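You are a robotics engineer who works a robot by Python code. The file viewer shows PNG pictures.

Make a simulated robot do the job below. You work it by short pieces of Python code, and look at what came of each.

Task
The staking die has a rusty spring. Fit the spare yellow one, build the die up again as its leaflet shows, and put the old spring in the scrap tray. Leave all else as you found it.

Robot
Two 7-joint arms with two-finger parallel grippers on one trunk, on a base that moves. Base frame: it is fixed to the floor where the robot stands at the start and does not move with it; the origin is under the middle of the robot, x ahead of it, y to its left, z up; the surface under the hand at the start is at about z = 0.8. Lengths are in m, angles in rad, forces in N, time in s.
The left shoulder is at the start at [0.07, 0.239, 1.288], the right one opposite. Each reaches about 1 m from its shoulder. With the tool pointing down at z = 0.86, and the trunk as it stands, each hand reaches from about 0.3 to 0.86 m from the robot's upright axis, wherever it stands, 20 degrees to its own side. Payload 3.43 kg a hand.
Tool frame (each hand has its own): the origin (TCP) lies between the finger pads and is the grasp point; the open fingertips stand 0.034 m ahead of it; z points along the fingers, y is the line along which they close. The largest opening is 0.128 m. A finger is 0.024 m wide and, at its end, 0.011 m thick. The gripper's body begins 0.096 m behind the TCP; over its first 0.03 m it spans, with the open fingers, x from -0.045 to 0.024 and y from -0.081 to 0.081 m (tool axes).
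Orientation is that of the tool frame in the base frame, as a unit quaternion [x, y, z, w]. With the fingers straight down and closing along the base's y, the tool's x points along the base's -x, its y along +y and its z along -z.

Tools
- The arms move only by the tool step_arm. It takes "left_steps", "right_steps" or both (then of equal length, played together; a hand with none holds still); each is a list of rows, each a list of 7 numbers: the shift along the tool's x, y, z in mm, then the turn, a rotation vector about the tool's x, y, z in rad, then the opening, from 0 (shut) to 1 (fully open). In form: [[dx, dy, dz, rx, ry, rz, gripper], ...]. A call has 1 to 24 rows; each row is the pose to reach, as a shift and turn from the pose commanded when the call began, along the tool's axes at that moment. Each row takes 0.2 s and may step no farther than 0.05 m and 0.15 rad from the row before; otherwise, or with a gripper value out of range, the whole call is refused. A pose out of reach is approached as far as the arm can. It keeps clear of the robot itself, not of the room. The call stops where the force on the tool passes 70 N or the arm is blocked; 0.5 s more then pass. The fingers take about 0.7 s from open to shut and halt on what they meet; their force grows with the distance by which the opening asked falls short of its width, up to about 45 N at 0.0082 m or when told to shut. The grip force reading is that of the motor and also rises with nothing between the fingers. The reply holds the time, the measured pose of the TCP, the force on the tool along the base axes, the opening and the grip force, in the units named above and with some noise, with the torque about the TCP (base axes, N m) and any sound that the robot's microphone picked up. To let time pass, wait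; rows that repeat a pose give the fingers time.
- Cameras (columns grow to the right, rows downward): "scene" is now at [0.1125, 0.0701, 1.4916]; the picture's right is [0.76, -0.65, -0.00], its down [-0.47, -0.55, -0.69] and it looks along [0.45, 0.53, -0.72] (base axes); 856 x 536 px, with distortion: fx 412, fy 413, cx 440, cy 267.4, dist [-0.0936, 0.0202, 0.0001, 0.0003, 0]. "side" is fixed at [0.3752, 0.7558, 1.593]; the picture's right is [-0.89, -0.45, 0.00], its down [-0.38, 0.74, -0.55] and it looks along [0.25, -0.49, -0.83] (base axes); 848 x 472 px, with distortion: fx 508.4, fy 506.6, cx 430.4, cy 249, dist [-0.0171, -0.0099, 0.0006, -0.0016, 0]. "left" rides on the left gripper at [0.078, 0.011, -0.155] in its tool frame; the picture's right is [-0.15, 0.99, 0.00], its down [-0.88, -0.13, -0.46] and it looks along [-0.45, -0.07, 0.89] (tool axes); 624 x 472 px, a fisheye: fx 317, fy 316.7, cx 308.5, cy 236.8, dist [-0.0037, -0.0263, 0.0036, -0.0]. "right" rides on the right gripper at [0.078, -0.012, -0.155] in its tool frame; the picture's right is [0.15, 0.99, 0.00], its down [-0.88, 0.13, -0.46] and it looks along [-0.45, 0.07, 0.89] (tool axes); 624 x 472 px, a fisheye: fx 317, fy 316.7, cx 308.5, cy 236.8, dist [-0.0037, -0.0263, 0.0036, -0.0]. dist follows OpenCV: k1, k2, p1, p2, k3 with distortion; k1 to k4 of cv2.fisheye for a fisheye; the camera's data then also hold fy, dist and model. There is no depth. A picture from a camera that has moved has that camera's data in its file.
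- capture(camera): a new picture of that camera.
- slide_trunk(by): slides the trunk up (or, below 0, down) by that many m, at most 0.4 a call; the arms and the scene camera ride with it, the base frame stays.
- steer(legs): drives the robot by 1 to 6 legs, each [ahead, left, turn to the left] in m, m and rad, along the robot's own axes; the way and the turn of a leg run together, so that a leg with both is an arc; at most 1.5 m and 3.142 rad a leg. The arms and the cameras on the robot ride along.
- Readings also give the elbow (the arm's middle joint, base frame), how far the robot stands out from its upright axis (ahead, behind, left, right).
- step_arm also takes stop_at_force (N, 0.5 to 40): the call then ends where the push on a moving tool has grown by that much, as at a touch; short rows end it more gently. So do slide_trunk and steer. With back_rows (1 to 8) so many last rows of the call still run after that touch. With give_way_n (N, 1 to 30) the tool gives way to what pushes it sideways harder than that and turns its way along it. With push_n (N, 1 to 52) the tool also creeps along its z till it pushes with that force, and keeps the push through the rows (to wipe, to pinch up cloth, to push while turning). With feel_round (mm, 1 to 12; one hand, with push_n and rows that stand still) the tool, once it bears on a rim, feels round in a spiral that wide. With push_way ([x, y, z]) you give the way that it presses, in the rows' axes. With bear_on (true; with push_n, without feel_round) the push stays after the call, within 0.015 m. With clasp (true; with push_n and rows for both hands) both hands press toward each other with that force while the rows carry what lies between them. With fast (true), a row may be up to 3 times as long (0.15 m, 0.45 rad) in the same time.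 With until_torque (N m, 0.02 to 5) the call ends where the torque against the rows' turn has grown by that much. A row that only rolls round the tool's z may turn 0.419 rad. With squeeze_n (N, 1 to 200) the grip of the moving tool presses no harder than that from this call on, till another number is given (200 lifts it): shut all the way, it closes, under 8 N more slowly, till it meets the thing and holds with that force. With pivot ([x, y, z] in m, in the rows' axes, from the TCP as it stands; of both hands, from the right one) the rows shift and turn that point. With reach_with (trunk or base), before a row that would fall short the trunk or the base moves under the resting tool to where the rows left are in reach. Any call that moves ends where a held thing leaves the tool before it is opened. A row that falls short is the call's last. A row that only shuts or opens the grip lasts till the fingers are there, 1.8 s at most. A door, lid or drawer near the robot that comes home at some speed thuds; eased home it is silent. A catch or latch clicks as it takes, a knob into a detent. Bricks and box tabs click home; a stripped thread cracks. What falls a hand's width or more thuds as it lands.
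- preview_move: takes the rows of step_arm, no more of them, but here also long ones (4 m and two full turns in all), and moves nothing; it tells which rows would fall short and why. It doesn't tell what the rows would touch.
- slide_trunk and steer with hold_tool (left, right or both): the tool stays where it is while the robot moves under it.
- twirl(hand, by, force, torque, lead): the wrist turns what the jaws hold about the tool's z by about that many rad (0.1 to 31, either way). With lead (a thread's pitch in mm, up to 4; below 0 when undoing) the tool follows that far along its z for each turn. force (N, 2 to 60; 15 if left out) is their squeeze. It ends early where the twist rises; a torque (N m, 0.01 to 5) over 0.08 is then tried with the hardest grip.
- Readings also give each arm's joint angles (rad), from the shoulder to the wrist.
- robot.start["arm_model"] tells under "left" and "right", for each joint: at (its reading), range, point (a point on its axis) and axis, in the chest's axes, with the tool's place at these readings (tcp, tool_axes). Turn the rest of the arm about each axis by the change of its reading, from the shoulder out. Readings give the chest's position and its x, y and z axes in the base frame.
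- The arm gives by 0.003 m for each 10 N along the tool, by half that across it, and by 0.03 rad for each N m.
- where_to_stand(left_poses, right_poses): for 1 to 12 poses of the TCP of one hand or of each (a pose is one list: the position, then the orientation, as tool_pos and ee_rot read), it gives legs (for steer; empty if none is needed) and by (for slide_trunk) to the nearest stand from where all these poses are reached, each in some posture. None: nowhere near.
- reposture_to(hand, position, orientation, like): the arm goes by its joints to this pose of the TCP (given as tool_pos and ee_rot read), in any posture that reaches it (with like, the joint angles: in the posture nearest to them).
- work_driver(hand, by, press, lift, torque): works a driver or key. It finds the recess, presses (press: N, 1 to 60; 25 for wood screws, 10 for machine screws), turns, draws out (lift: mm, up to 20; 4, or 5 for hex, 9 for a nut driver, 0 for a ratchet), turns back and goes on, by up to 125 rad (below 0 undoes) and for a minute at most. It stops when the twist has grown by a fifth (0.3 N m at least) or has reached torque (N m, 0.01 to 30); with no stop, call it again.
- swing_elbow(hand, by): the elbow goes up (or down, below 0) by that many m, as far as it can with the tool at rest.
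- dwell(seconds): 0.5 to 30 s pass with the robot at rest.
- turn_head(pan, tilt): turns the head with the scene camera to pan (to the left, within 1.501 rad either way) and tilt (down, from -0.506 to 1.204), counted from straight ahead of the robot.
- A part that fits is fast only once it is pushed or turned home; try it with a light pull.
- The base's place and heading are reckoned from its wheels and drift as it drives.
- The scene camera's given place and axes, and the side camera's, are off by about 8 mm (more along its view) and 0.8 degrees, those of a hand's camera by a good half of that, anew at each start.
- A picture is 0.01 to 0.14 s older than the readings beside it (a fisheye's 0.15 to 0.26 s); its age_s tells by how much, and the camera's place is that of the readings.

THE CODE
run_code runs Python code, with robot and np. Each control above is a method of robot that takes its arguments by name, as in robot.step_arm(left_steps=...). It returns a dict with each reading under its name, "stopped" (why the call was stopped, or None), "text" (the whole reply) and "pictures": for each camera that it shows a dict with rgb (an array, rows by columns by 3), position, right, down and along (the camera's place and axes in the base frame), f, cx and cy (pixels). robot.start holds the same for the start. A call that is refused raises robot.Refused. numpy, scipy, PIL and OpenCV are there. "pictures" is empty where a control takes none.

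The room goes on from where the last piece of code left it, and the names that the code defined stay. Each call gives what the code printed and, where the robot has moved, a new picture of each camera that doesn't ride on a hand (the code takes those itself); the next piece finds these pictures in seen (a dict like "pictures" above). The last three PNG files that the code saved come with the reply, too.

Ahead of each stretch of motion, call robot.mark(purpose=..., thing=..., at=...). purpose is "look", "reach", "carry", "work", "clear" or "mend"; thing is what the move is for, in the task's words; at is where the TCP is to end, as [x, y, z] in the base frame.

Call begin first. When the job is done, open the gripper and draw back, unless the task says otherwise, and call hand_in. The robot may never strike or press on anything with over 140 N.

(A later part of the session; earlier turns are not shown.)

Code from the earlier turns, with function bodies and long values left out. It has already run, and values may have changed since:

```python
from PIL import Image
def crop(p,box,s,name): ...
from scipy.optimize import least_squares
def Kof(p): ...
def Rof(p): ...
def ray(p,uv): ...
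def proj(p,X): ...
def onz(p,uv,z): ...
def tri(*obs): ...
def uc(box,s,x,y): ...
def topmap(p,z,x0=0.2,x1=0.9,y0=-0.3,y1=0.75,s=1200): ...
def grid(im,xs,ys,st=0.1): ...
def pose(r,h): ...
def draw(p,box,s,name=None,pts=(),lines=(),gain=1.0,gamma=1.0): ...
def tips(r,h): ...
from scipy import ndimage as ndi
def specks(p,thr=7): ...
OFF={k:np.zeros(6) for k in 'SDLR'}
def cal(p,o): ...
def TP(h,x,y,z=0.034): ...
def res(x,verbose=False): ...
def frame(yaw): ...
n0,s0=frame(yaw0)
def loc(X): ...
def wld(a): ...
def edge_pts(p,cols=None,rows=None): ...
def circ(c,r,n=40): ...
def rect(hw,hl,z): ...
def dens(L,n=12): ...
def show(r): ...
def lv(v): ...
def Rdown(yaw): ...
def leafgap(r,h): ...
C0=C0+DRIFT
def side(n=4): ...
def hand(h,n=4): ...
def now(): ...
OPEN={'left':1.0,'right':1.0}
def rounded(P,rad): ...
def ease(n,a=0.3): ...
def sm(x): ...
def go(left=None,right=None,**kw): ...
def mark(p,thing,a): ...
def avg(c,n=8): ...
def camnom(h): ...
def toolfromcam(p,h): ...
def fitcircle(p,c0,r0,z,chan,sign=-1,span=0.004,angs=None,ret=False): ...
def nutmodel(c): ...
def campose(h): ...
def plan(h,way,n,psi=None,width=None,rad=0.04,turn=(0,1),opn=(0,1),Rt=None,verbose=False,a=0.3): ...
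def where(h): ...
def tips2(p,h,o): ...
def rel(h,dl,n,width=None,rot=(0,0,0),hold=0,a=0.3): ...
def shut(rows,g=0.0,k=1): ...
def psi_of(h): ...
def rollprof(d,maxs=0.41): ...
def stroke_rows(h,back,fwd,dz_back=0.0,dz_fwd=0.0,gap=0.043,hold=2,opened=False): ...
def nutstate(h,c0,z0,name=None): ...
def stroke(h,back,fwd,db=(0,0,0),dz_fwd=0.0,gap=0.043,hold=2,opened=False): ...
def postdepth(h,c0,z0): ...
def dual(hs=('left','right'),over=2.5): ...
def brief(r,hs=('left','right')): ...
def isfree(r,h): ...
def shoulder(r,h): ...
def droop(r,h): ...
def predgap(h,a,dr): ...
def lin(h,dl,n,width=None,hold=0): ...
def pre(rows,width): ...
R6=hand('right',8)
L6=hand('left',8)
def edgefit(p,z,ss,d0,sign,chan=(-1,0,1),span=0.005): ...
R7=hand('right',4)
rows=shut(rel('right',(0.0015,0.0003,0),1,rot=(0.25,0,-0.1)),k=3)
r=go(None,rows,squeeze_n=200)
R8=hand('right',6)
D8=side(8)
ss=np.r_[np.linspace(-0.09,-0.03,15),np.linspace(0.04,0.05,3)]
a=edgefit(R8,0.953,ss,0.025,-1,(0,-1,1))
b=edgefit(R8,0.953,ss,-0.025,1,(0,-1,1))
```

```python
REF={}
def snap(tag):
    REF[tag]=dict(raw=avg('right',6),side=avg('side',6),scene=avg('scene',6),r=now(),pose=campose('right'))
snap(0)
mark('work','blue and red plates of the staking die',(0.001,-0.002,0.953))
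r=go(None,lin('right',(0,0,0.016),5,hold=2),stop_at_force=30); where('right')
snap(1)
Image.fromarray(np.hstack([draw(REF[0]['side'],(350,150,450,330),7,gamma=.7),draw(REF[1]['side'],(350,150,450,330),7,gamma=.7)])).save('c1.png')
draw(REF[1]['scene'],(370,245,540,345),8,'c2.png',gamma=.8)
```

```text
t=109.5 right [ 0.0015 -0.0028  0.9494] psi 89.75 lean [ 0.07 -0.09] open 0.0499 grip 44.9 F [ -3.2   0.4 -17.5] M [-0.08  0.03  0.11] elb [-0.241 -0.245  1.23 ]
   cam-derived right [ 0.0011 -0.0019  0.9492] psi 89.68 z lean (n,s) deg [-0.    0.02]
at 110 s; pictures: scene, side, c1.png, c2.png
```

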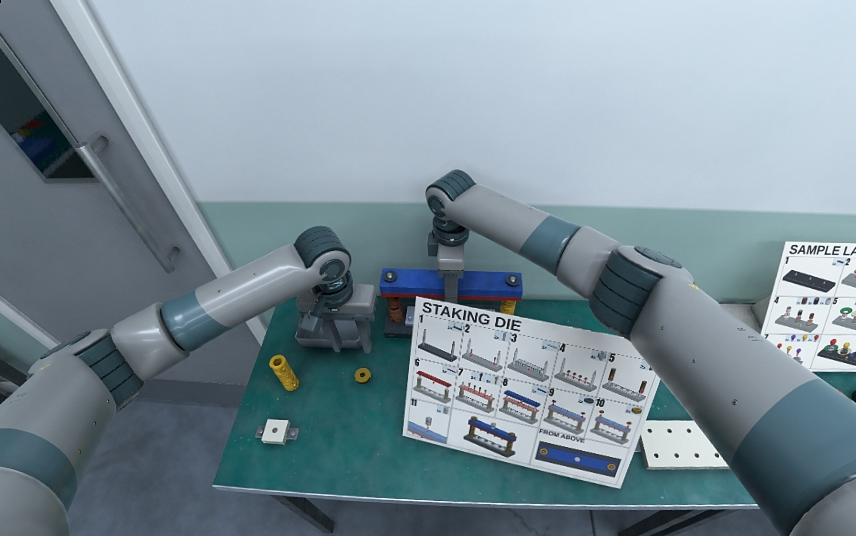

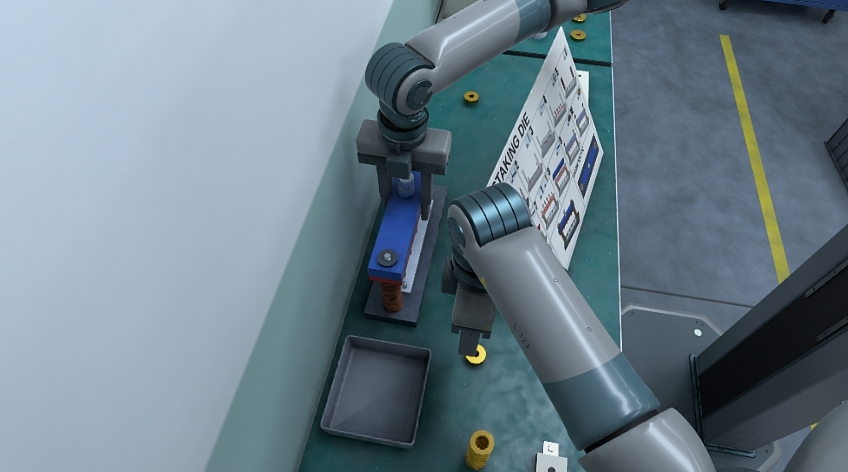

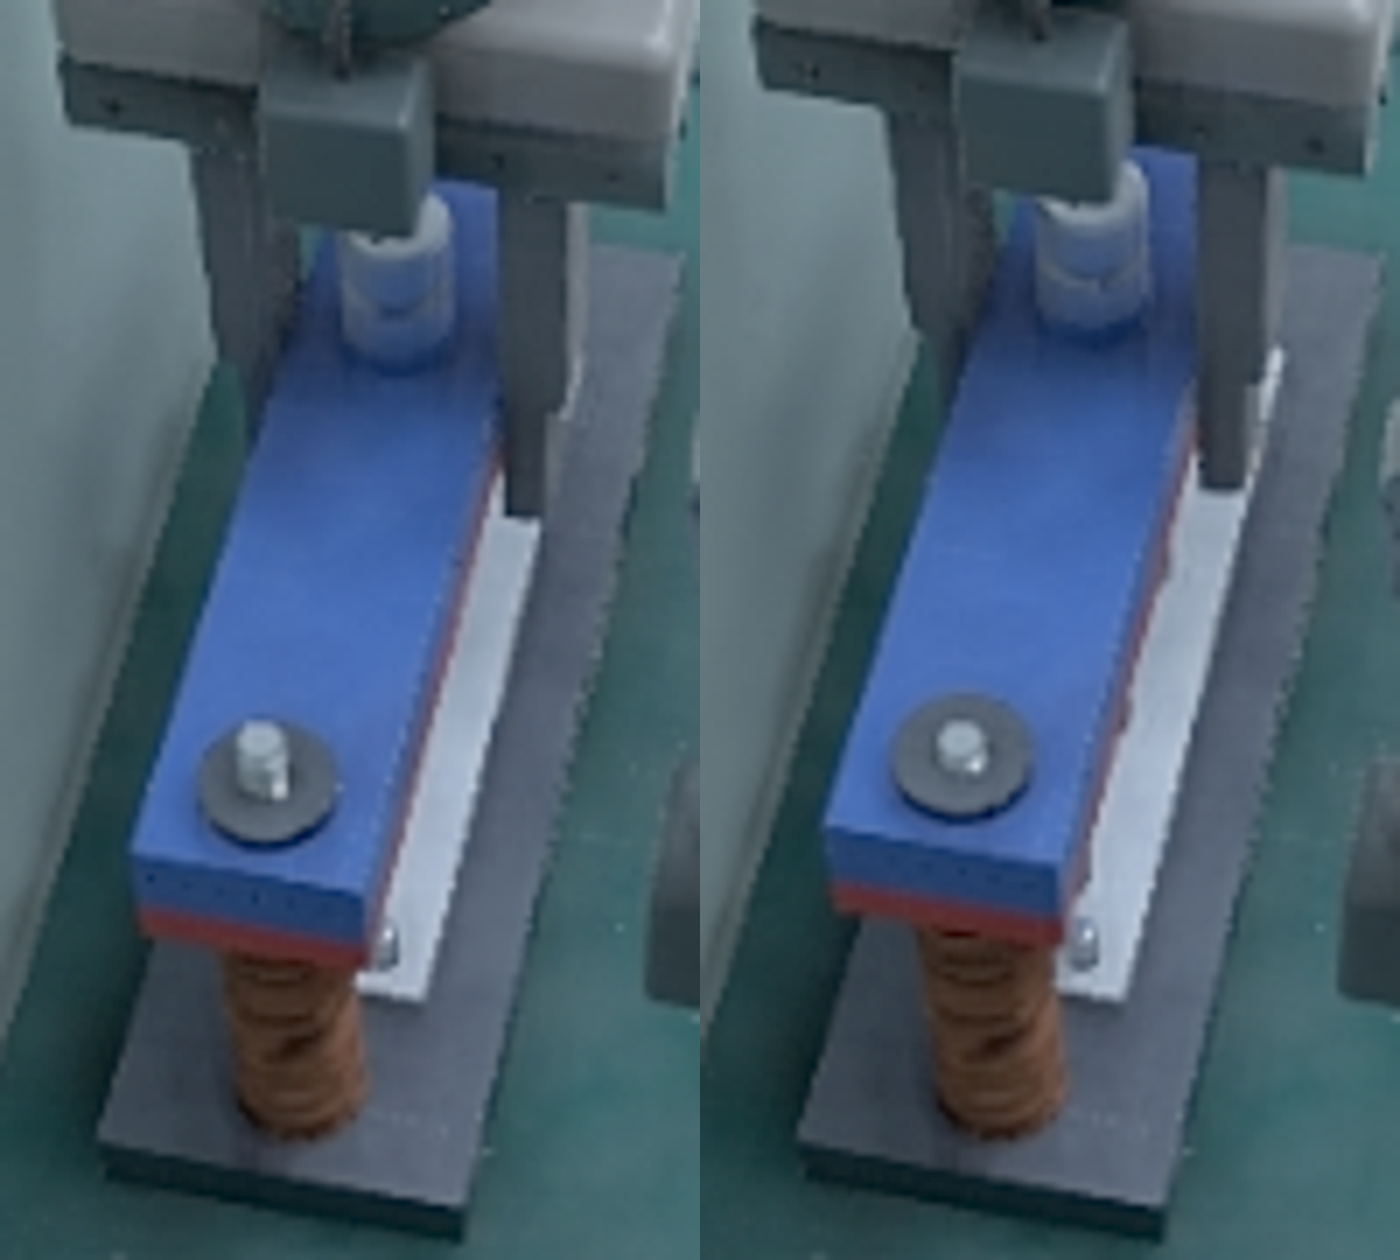

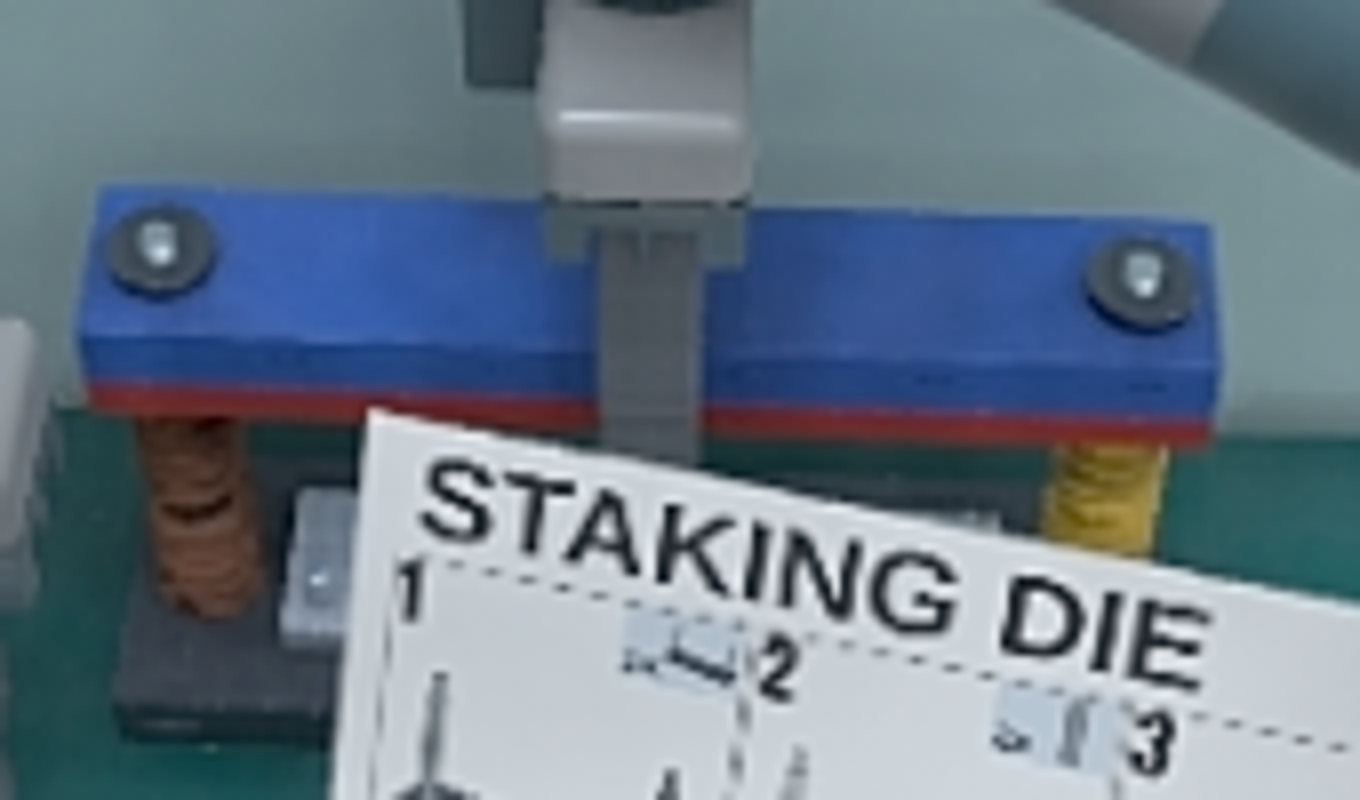

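```python
mark('carry','blue and red plates of the staking die',(0.001,-0.002,1.005))
rows=lin('right',(-0.0005,0,0.056),11)
t0,R0_=campose('right'); v=R0_.T@(wld((-0.0005,0,0))-C0)*1000
for k,row in enumerate(rows):
    f=1-(k+1)/len(rows)
    for j in range(3): row[j]+=float(v[j]*f)
r=go(None,rows,stop_at_force=14); where('right')
snap(2)
Image.fromarray(np.hstack([draw(REF[2]['side'],(350,150,450,330),7,gamma=.7)])).save('c1.png')
draw(REF[2]['scene'],(370,235,540,345),8,'c2.png',gamma=.8)
draw(REF[2]['raw'],(0,0,624,472),2,'c3.png',gamma=.8)
```

```text
t=112.2 right [ 0.0013 -0.0019  1.0094] psi 89.75 lean [0. 0.] open 0.0501 grip 44.5 F [ -0.4  -0.6 -15.7] M [-0.04 -0.02 -0.04] elb [-0.226 -0.259  1.256]
   cam-derived right [ 0.0013 -0.0018  1.0098] psi 89.81 z lean (n,s) deg [0.18 0.04]
at 112 s; pictures: scene, side, c1.png, c2.png, c3.png
```

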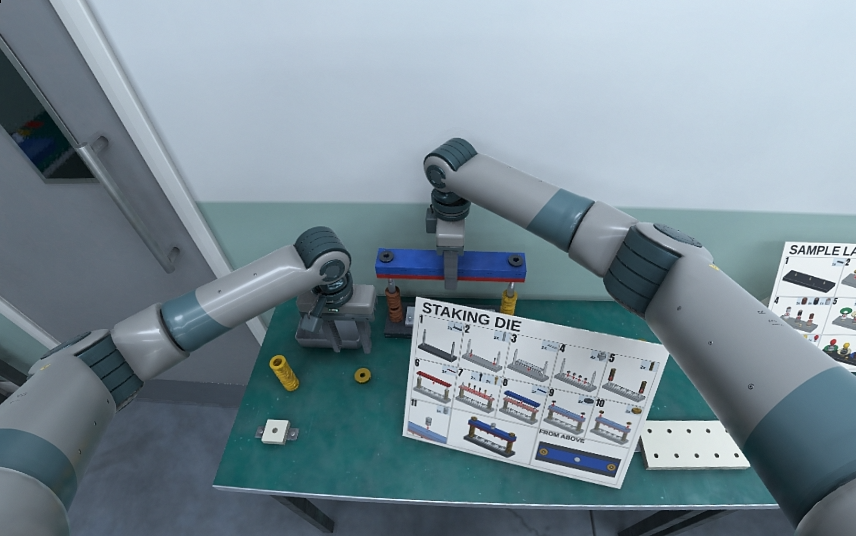

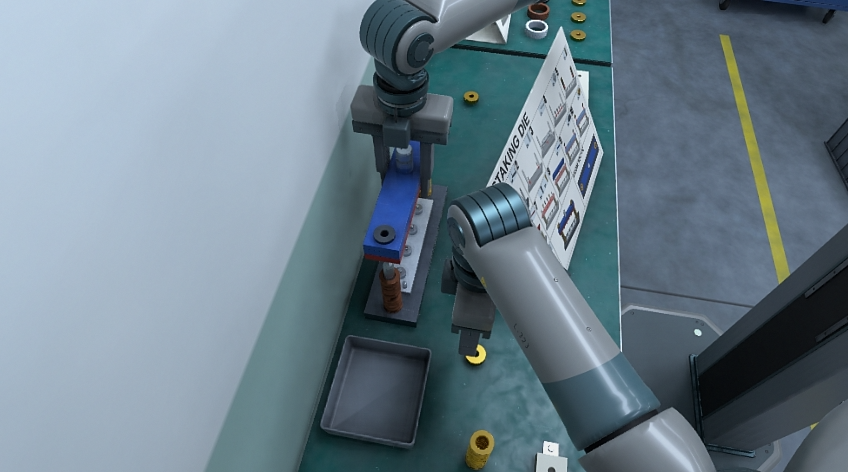

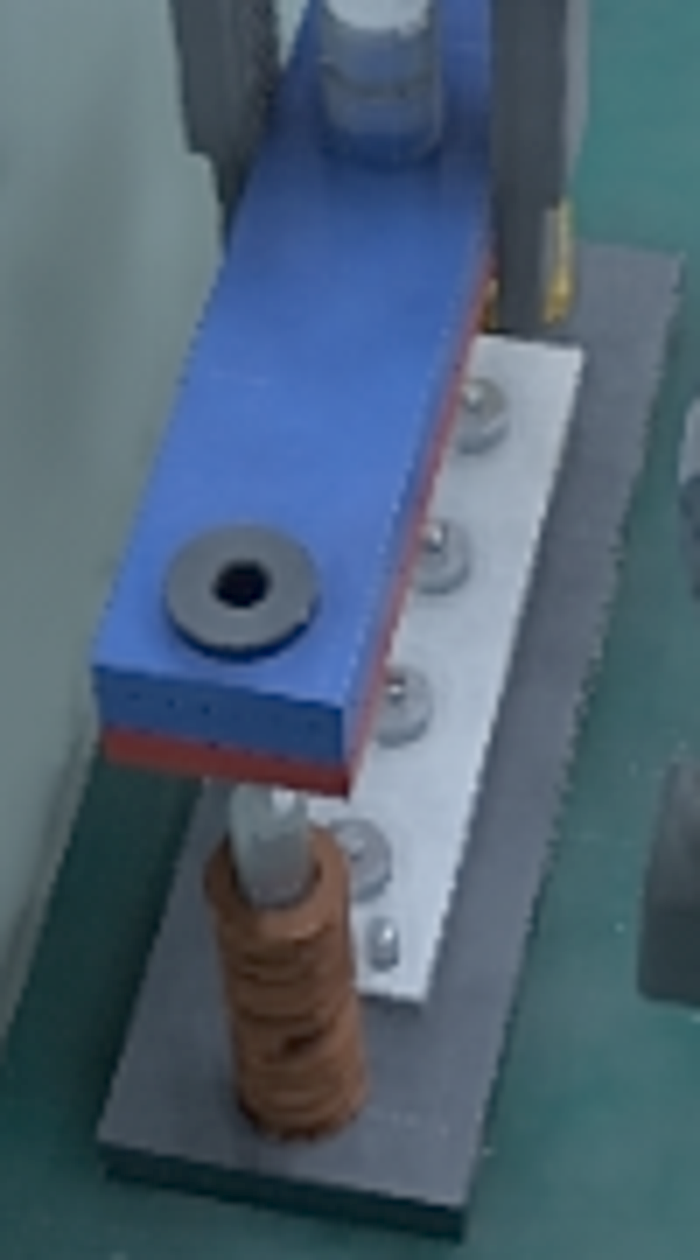

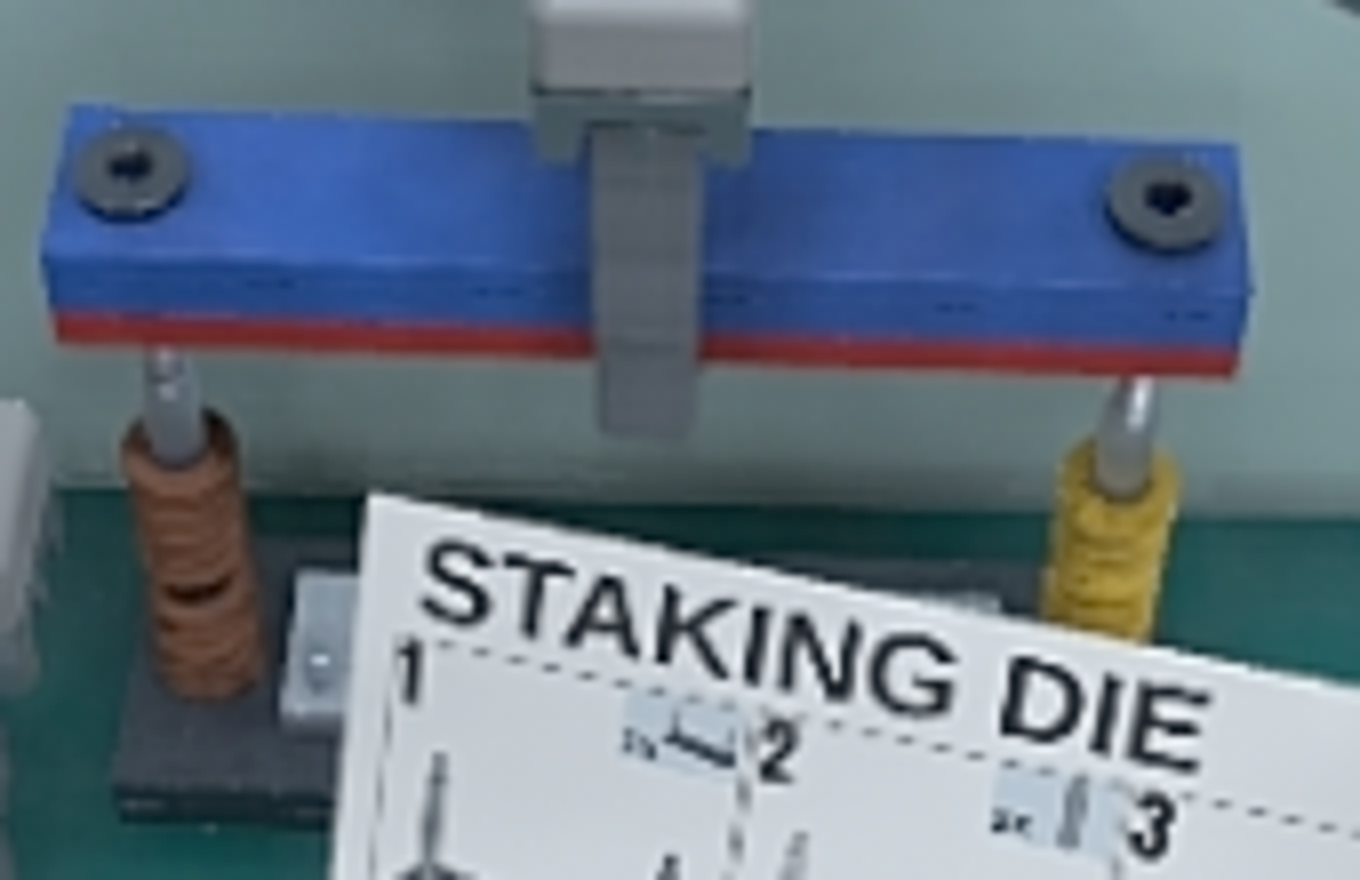

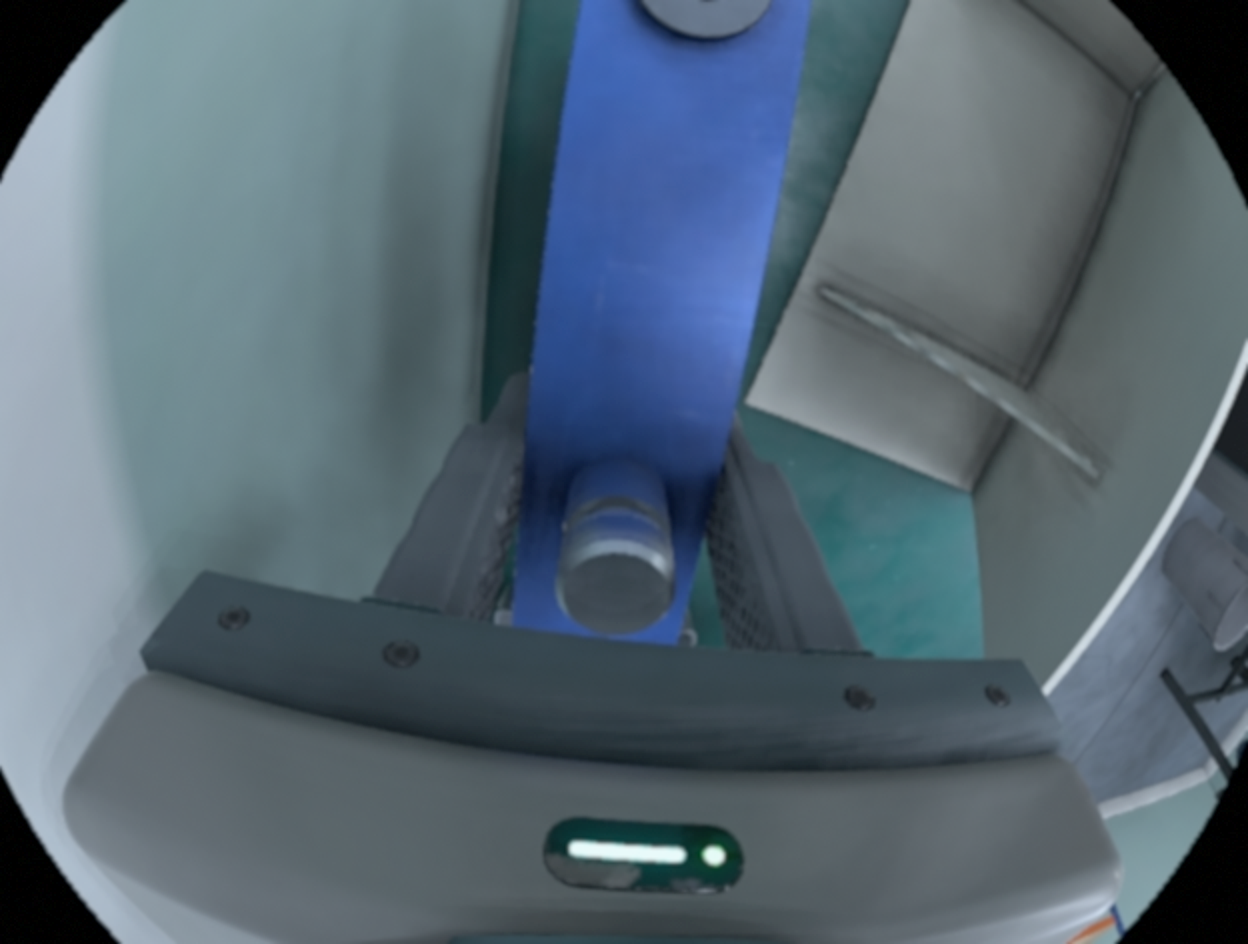

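```python
S_=cal(REF[2]['scene'],OFF['S']); d=ray(S_,uc((370,235),8,195,588)); t=(-0.016-(S_['position']-C0)@n0)/(d@n0); print('gap',loc(S_['position']+t*d))
rrows=plan('right',[(0.001,-0.002,1.047),(0.0,-0.135,1.047)],13,rad=0.018,a=0.4)
lrows=plan('left',[(-0.075,0.127,0.965),(0.001,0.127,0.965)],9,psi=0,width=0.05,rad=0.04)
idle=[[0,0,0,0,0,0,OPEN['left']]]*8
lrows=idle+lrows; rrows=rrows+[rrows[-1]]*(len(lrows)-len(rrows))
print(robot.preview_move(left_steps=lrows,right_steps=rrows)['text'])
mark('reach','rusty spring',(0.001,0.127,0.89))
r=go(lrows,rrows); where('left'); where('right'); print(leafgap(r,'right'),leafgap(r,'left'))
L9=hand('left',8)
draw(L9,(0,0,624,472),2,'c1.png',gamma=.8)
draw(L9,(230,120,390,300),6,'c2.png',gamma=.8)
draw(avg('scene',6),(350,215,600,345),6,'c3.png',gamma=.8)
```

```text
gap [-0.016   0.1246  0.879 ]
right len 0.163 max step mm 20.7 rad 0.0
left len 0.163 max step mm 25.6 rad 0.0
every row is in reach
t=116.7 left [-0.0008  0.1244  0.9647] psi -0.0 lean [0.02 0.11] open 0.0495 grip 0.0 F [-0.1  0.   0.1] M [ 0.02  0.01 -0.02] elb [-0.275  0.334  1.206]
t=116.7 right [-0.0004 -0.1345  1.0494] psi 89.75 lean [0. 0.] open 0.0501 grip 45.3 F [  0.3   1.  -15.6] M [-0.01 -0.01  0.  ] elb [-0.243 -0.378  1.268]
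   cam-derived left [0.0009 0.128  0.966 ] psi 0.1 z lean (n,s) deg [0.09 0.14]
   cam-derived right [-0.0011 -0.1352  1.0486] psi 89.74 z lean (n,s) deg [0.05 0.12]
0.207 0.189
at 117 s; pictures: scene, side, c1.png, c2.png, c3.png
```

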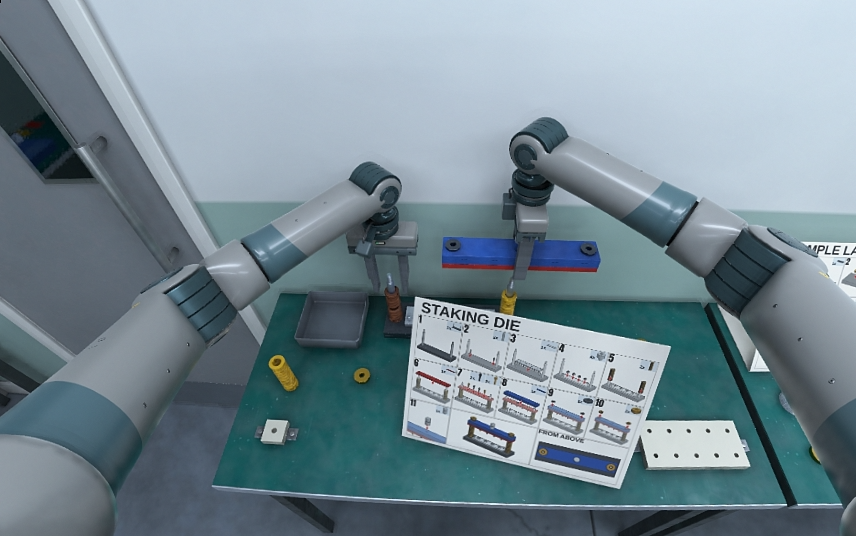

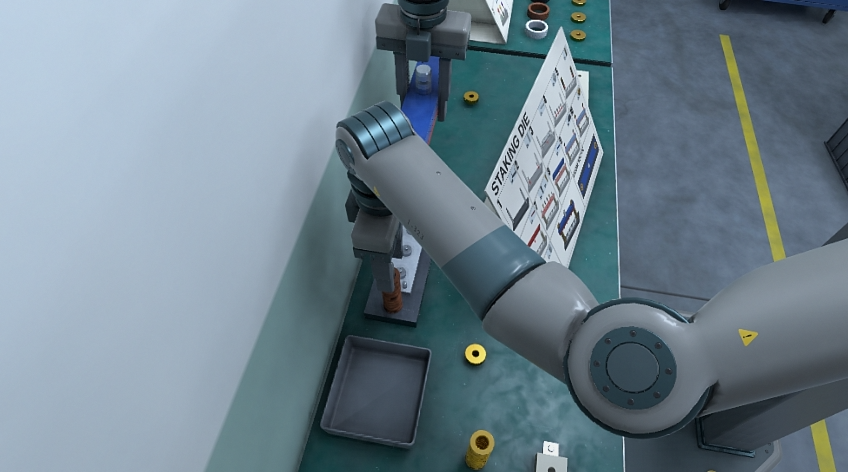

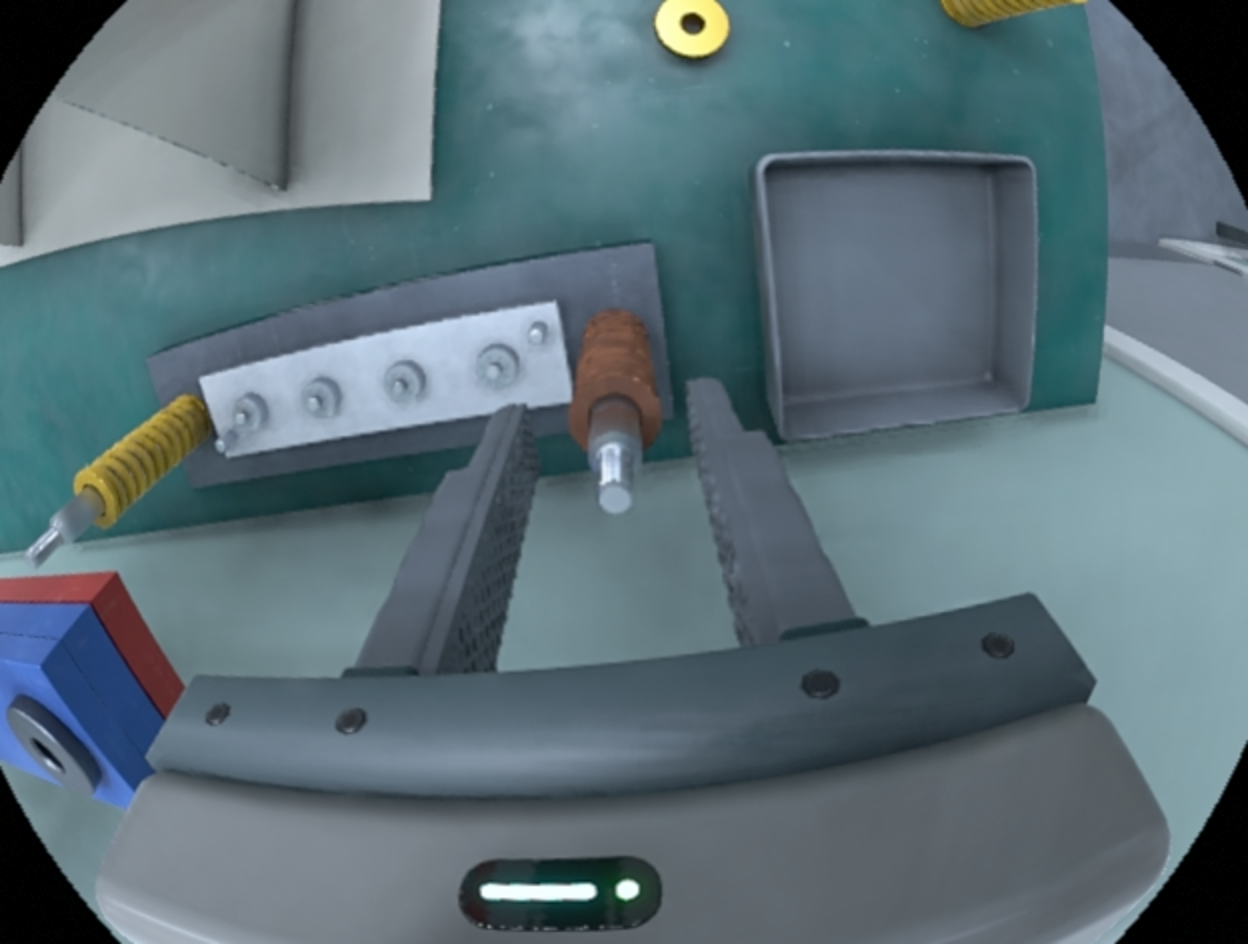

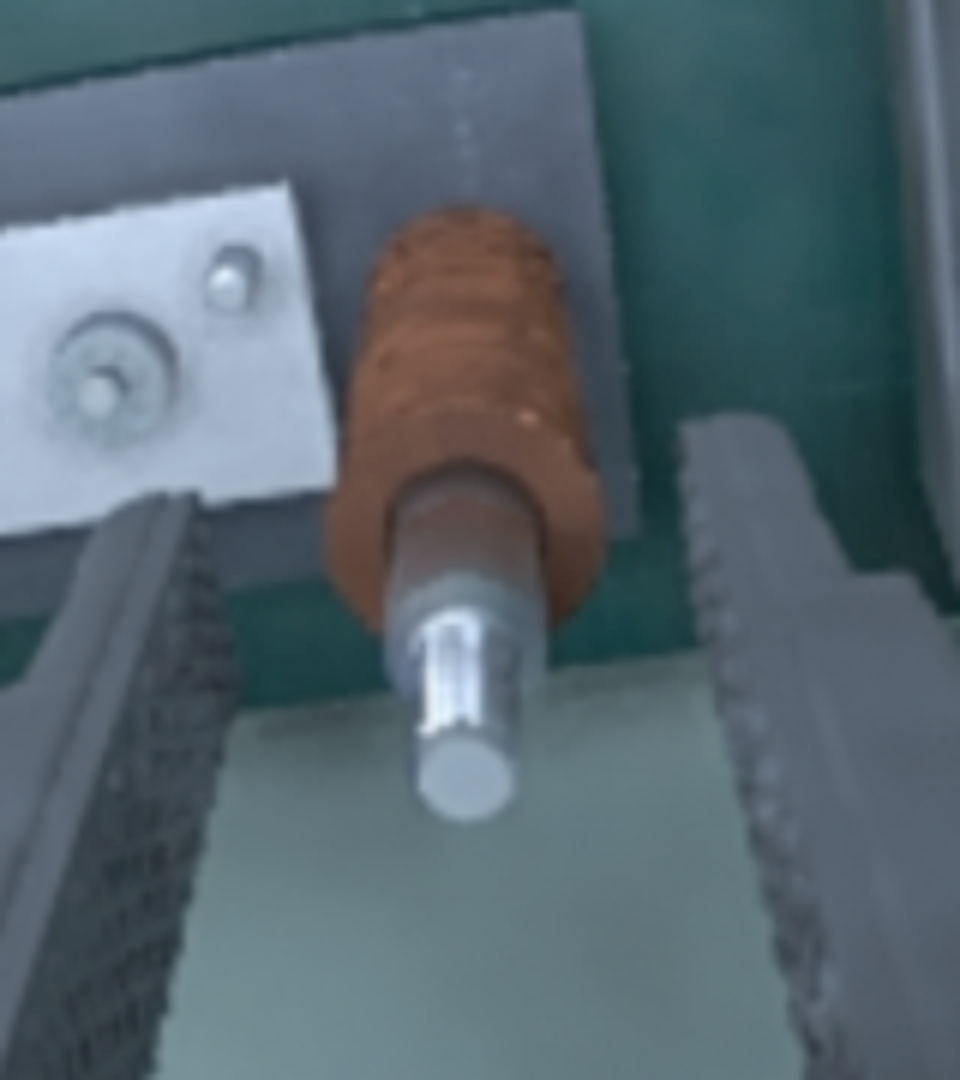

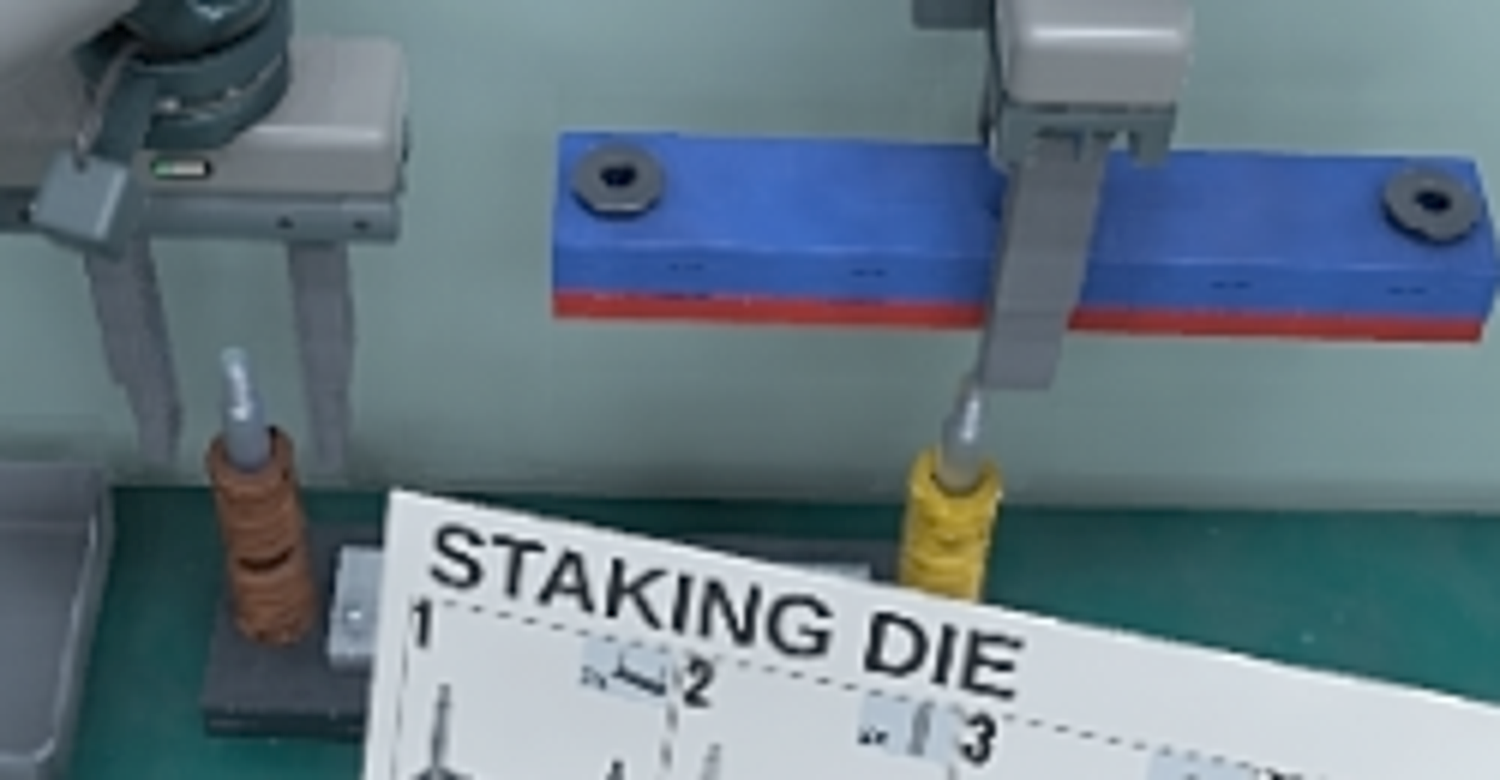

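```python
tl=where('left')
sp=fitcircle(L9,(0.001,0.127),.016,.918,(1,0,-1),angs=np.r_[np.arange(35,125,5),np.arange(235,325,5)]); print('spring top',sp)
po=fitcircle(L9,(0.001,0.127),.0042,.976,(0,0,1),span=0.002); print('stud',po)
mods=[circ((sp[0][0],sp[0][1],z),r_) for z,r_ in ((.918,.016),(.918,.009),(.818,.016),(.948,.008),(.976,.004))]
draw(L9,(230,120,390,300),6,'c2.png',gamma=.8,lines=[proj(L9,wld(m)) for m in mods])
```

```text
cam-derived left [0.0009 0.128  0.966 ] psi 0.1 z lean (n,s) deg [0.09 0.14]
spring top (array([0.0036, 0.1284, 0.918 ]), np.float64(0.01620374714064503), np.float64(0.09221768301307352))
stud (array([0.0029, 0.1288, 0.976 ]), np.float64(0.004004000326342288), np.float64(0.055261793021719935))
at 117 s; pictures: c2.png
```

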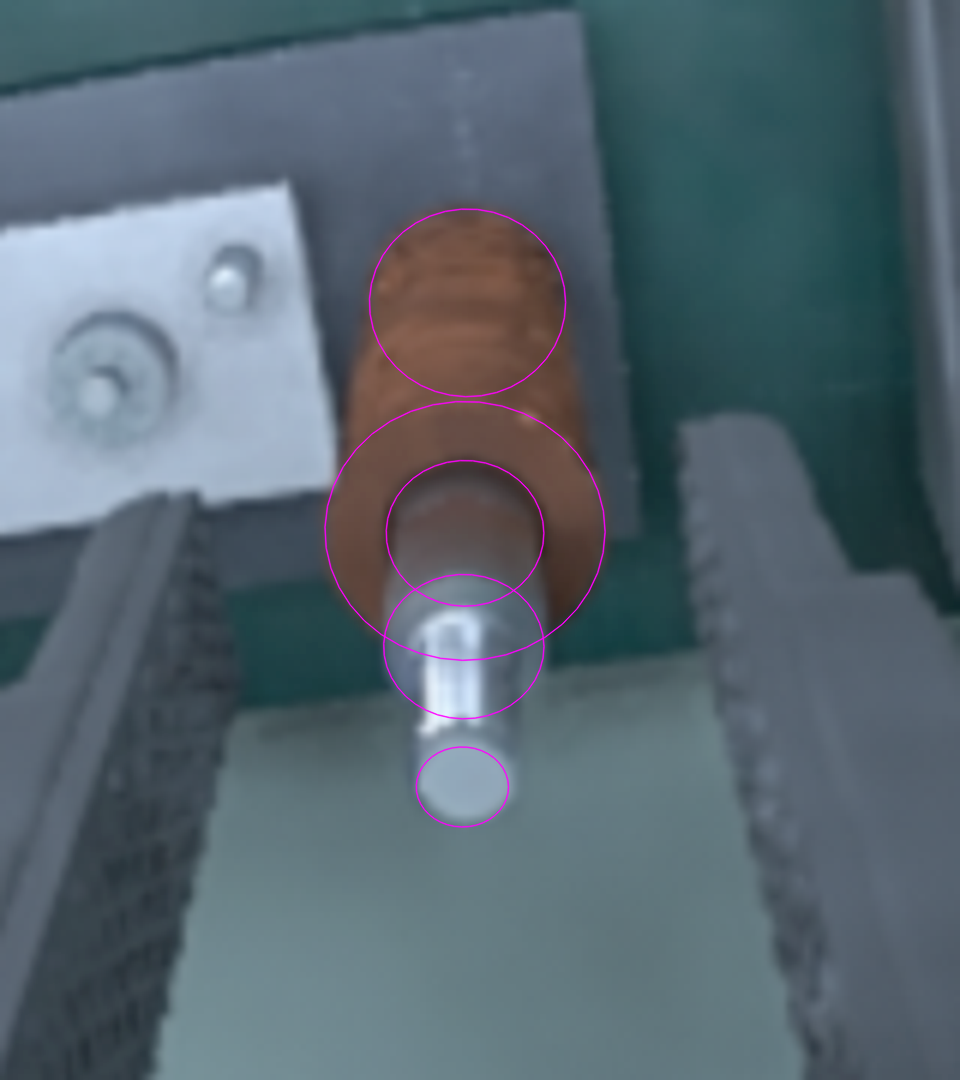

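```python
mark('reach','rusty spring',(0.003,0.1285,0.897))
rows=plan('left',[(0.0033,0.1286,0.897)],5,psi=0,width=0.043)
r=go(shut(rows,k=1),None,squeeze_n=22); where('left')
L10=hand('left',4); draw(L10,(200,100,420,340),4,'c1.png',gamma=.8)
F=lv(r['left_ft_force'])
mark('carry','rusty spring',(0.003,0.1285,0.92))
r=go(lin('left',(float(np.clip(F[0]*1e-4,-7e-4,7e-4)),float(np.clip(F[1]*1e-4,-7e-4,7e-4)),0.02),4,hold=2),None,stop_at_force=12); where('left')
draw(avg('scene',6),(350,225,450,355),8,'c3.png',gamma=.8)
draw(avg('side',6),(350,230,450,335),9,'c2.png',gamma=.7)
```

```text
left len 0.069 max step mm 19.6 rad 0.001
t=118.9 left [-0.0001  0.127   0.8952] psi -0.36 lean [-0.24 -0.08] open 0.0317 grip 14.2 F [-1.7  0.5 -0.5] M [0.11 0.08 0.03] elb [-0.283  0.313  1.188]
   cam-derived left [0.0016 0.1264 0.8945] psi -0.22 z lean (n,s) deg [-0.21 -0.14]
t=120.3 left [0.0016 0.1261 0.916 ] psi -0.36 lean [-0.45  0.07] open 0.0317 grip 22.4 F [-0.1  1.9 -2.6] M [-0.03 -0.04  0.01] elb [-0.282  0.317  1.193]
   cam-derived left [0.0031 0.1263 0.9162] psi -0.3 z lean (n,s) deg [-0.33 -0.12]
at 120 s; pictures: scene, side, c1.png, c3.png, c2.png
```

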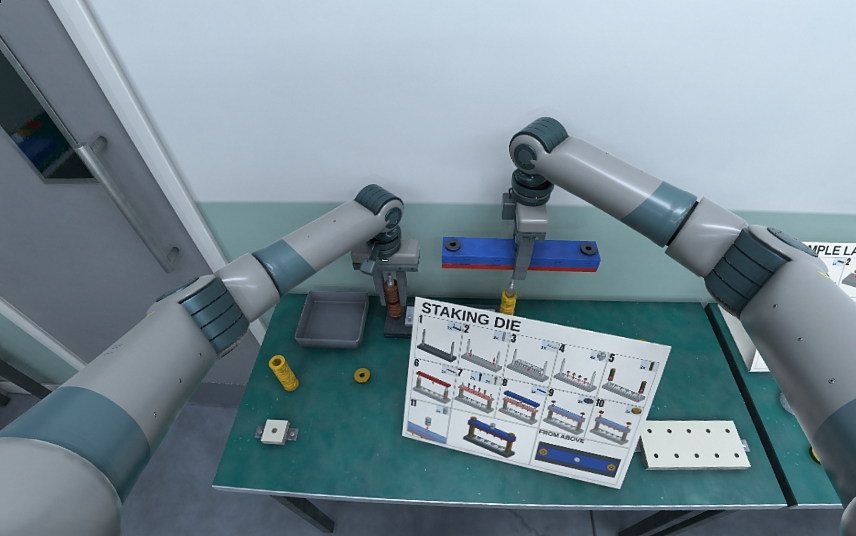

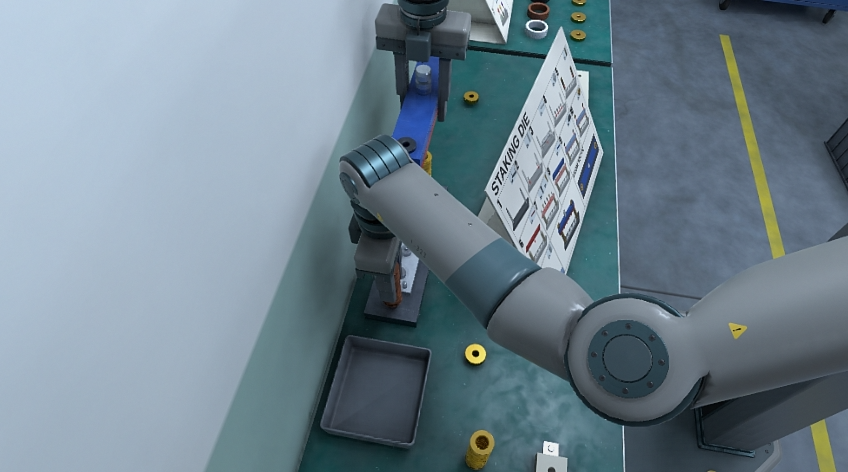

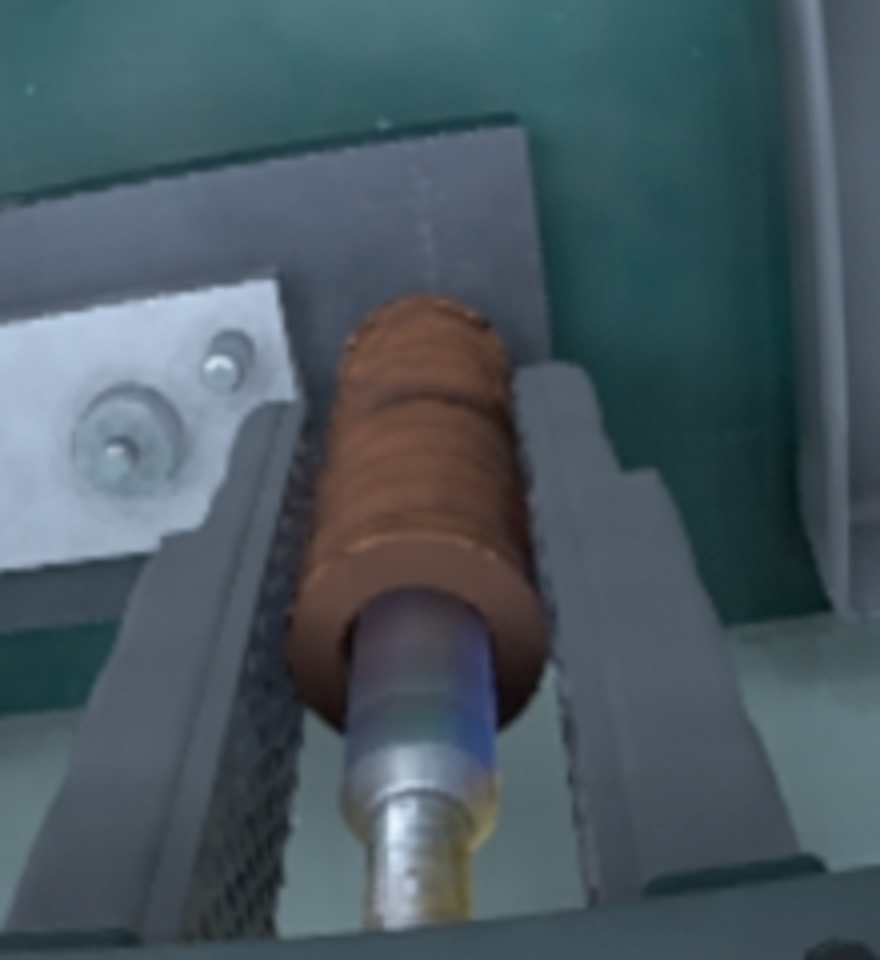

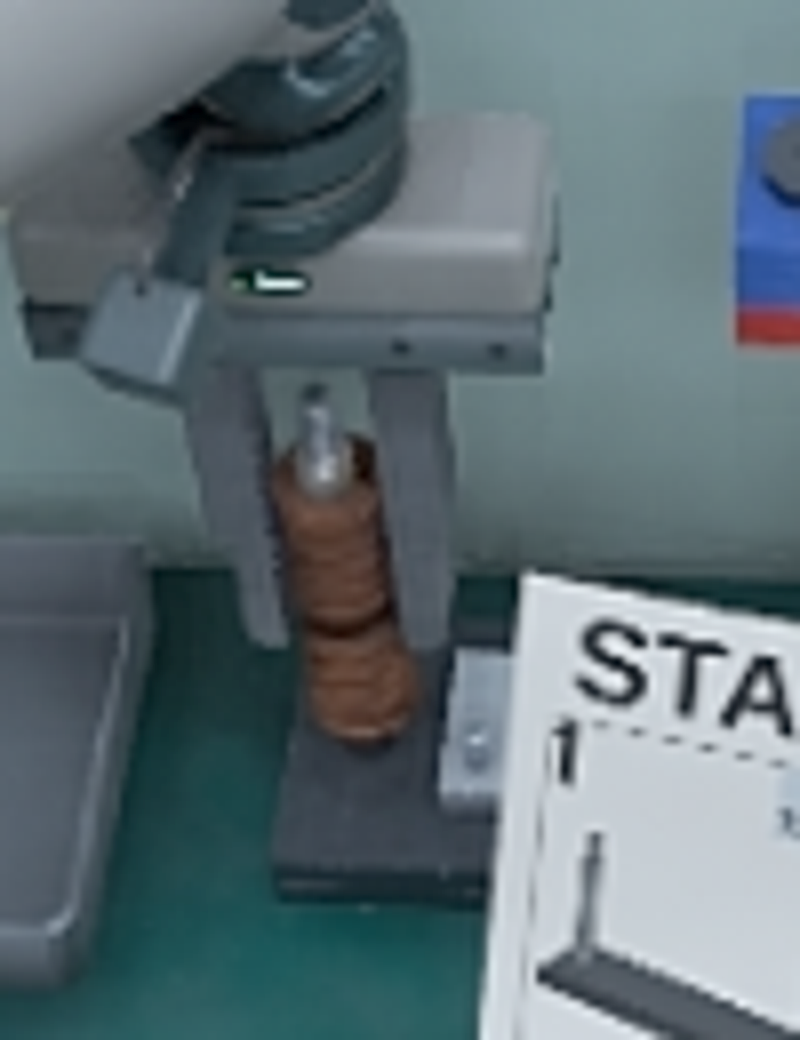

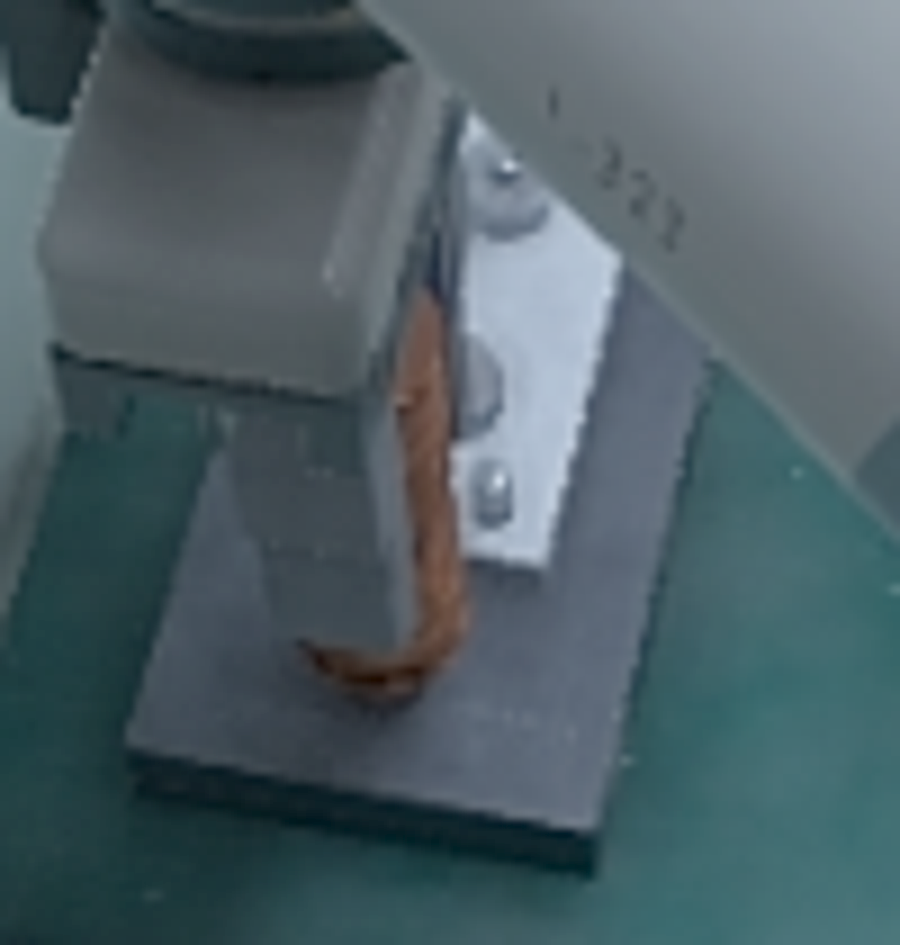

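```python
OS=np.array([-0.13,0.262])
tl=loc(campose('left')[0])
mark('carry','rusty spring',(*OS,0.877))
rows=plan('left',[(tl[0]-0.0005,tl[1]+0.0004,1.078),(*OS,1.045),(*OS,0.888)],22,psi=0,rad=[0.017,0.08],a=0.25)
r=go(rows,None); where('left')
L11=hand('left',8); draw(L11,(0,0,624,472),2,'c1.png',gamma=.8)
r=go(lin('left',(0,0,-0.018),6),None,stop_at_force=3.5); ZO=where('left')
L12=hand('left',8)
```

```text
left len 0.479 max step mm 28.8 rad 0.0
t=125.2 left [-0.1321  0.2629  0.8885] psi 0.11 lean [ 0.08 -0.24] open 0.0317 grip 22.7 F [ 0.5  0.6 -2.8] M [ 0.02  0.   -0.02] elb [-0.395  0.477  1.174]
   cam-derived left [-0.132   0.2623  0.8868] psi 0.06 z lean (n,s) deg [ 0.13 -0.24]
STOPPED: stopped in row 6 (left hand): the force on the tool changed by as much as was asked; the commanded pose now lies on the row's line, as far along as the tool got
  > stopped in row 6 (left hand): the force on the tool changed by as much as was asked; the commanded pose now lies on the row's line, as far along as the tool got
t=127.2 left [-0.134   0.2622  0.8735] psi 0.11 lean [ 0.08 -0.24] open 0.0317 grip 22.0 F [-0.5  0.  -0.8] M [-0.02 -0.03 -0.03] elb [-0.398  0.474  1.166]
   cam-derived left [-0.1325  0.2624  0.8737] psi 0.21 z lean (n,s) deg [ 0.19 -0.21]
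at 127 s; pictures: scene, side, c1.png
```

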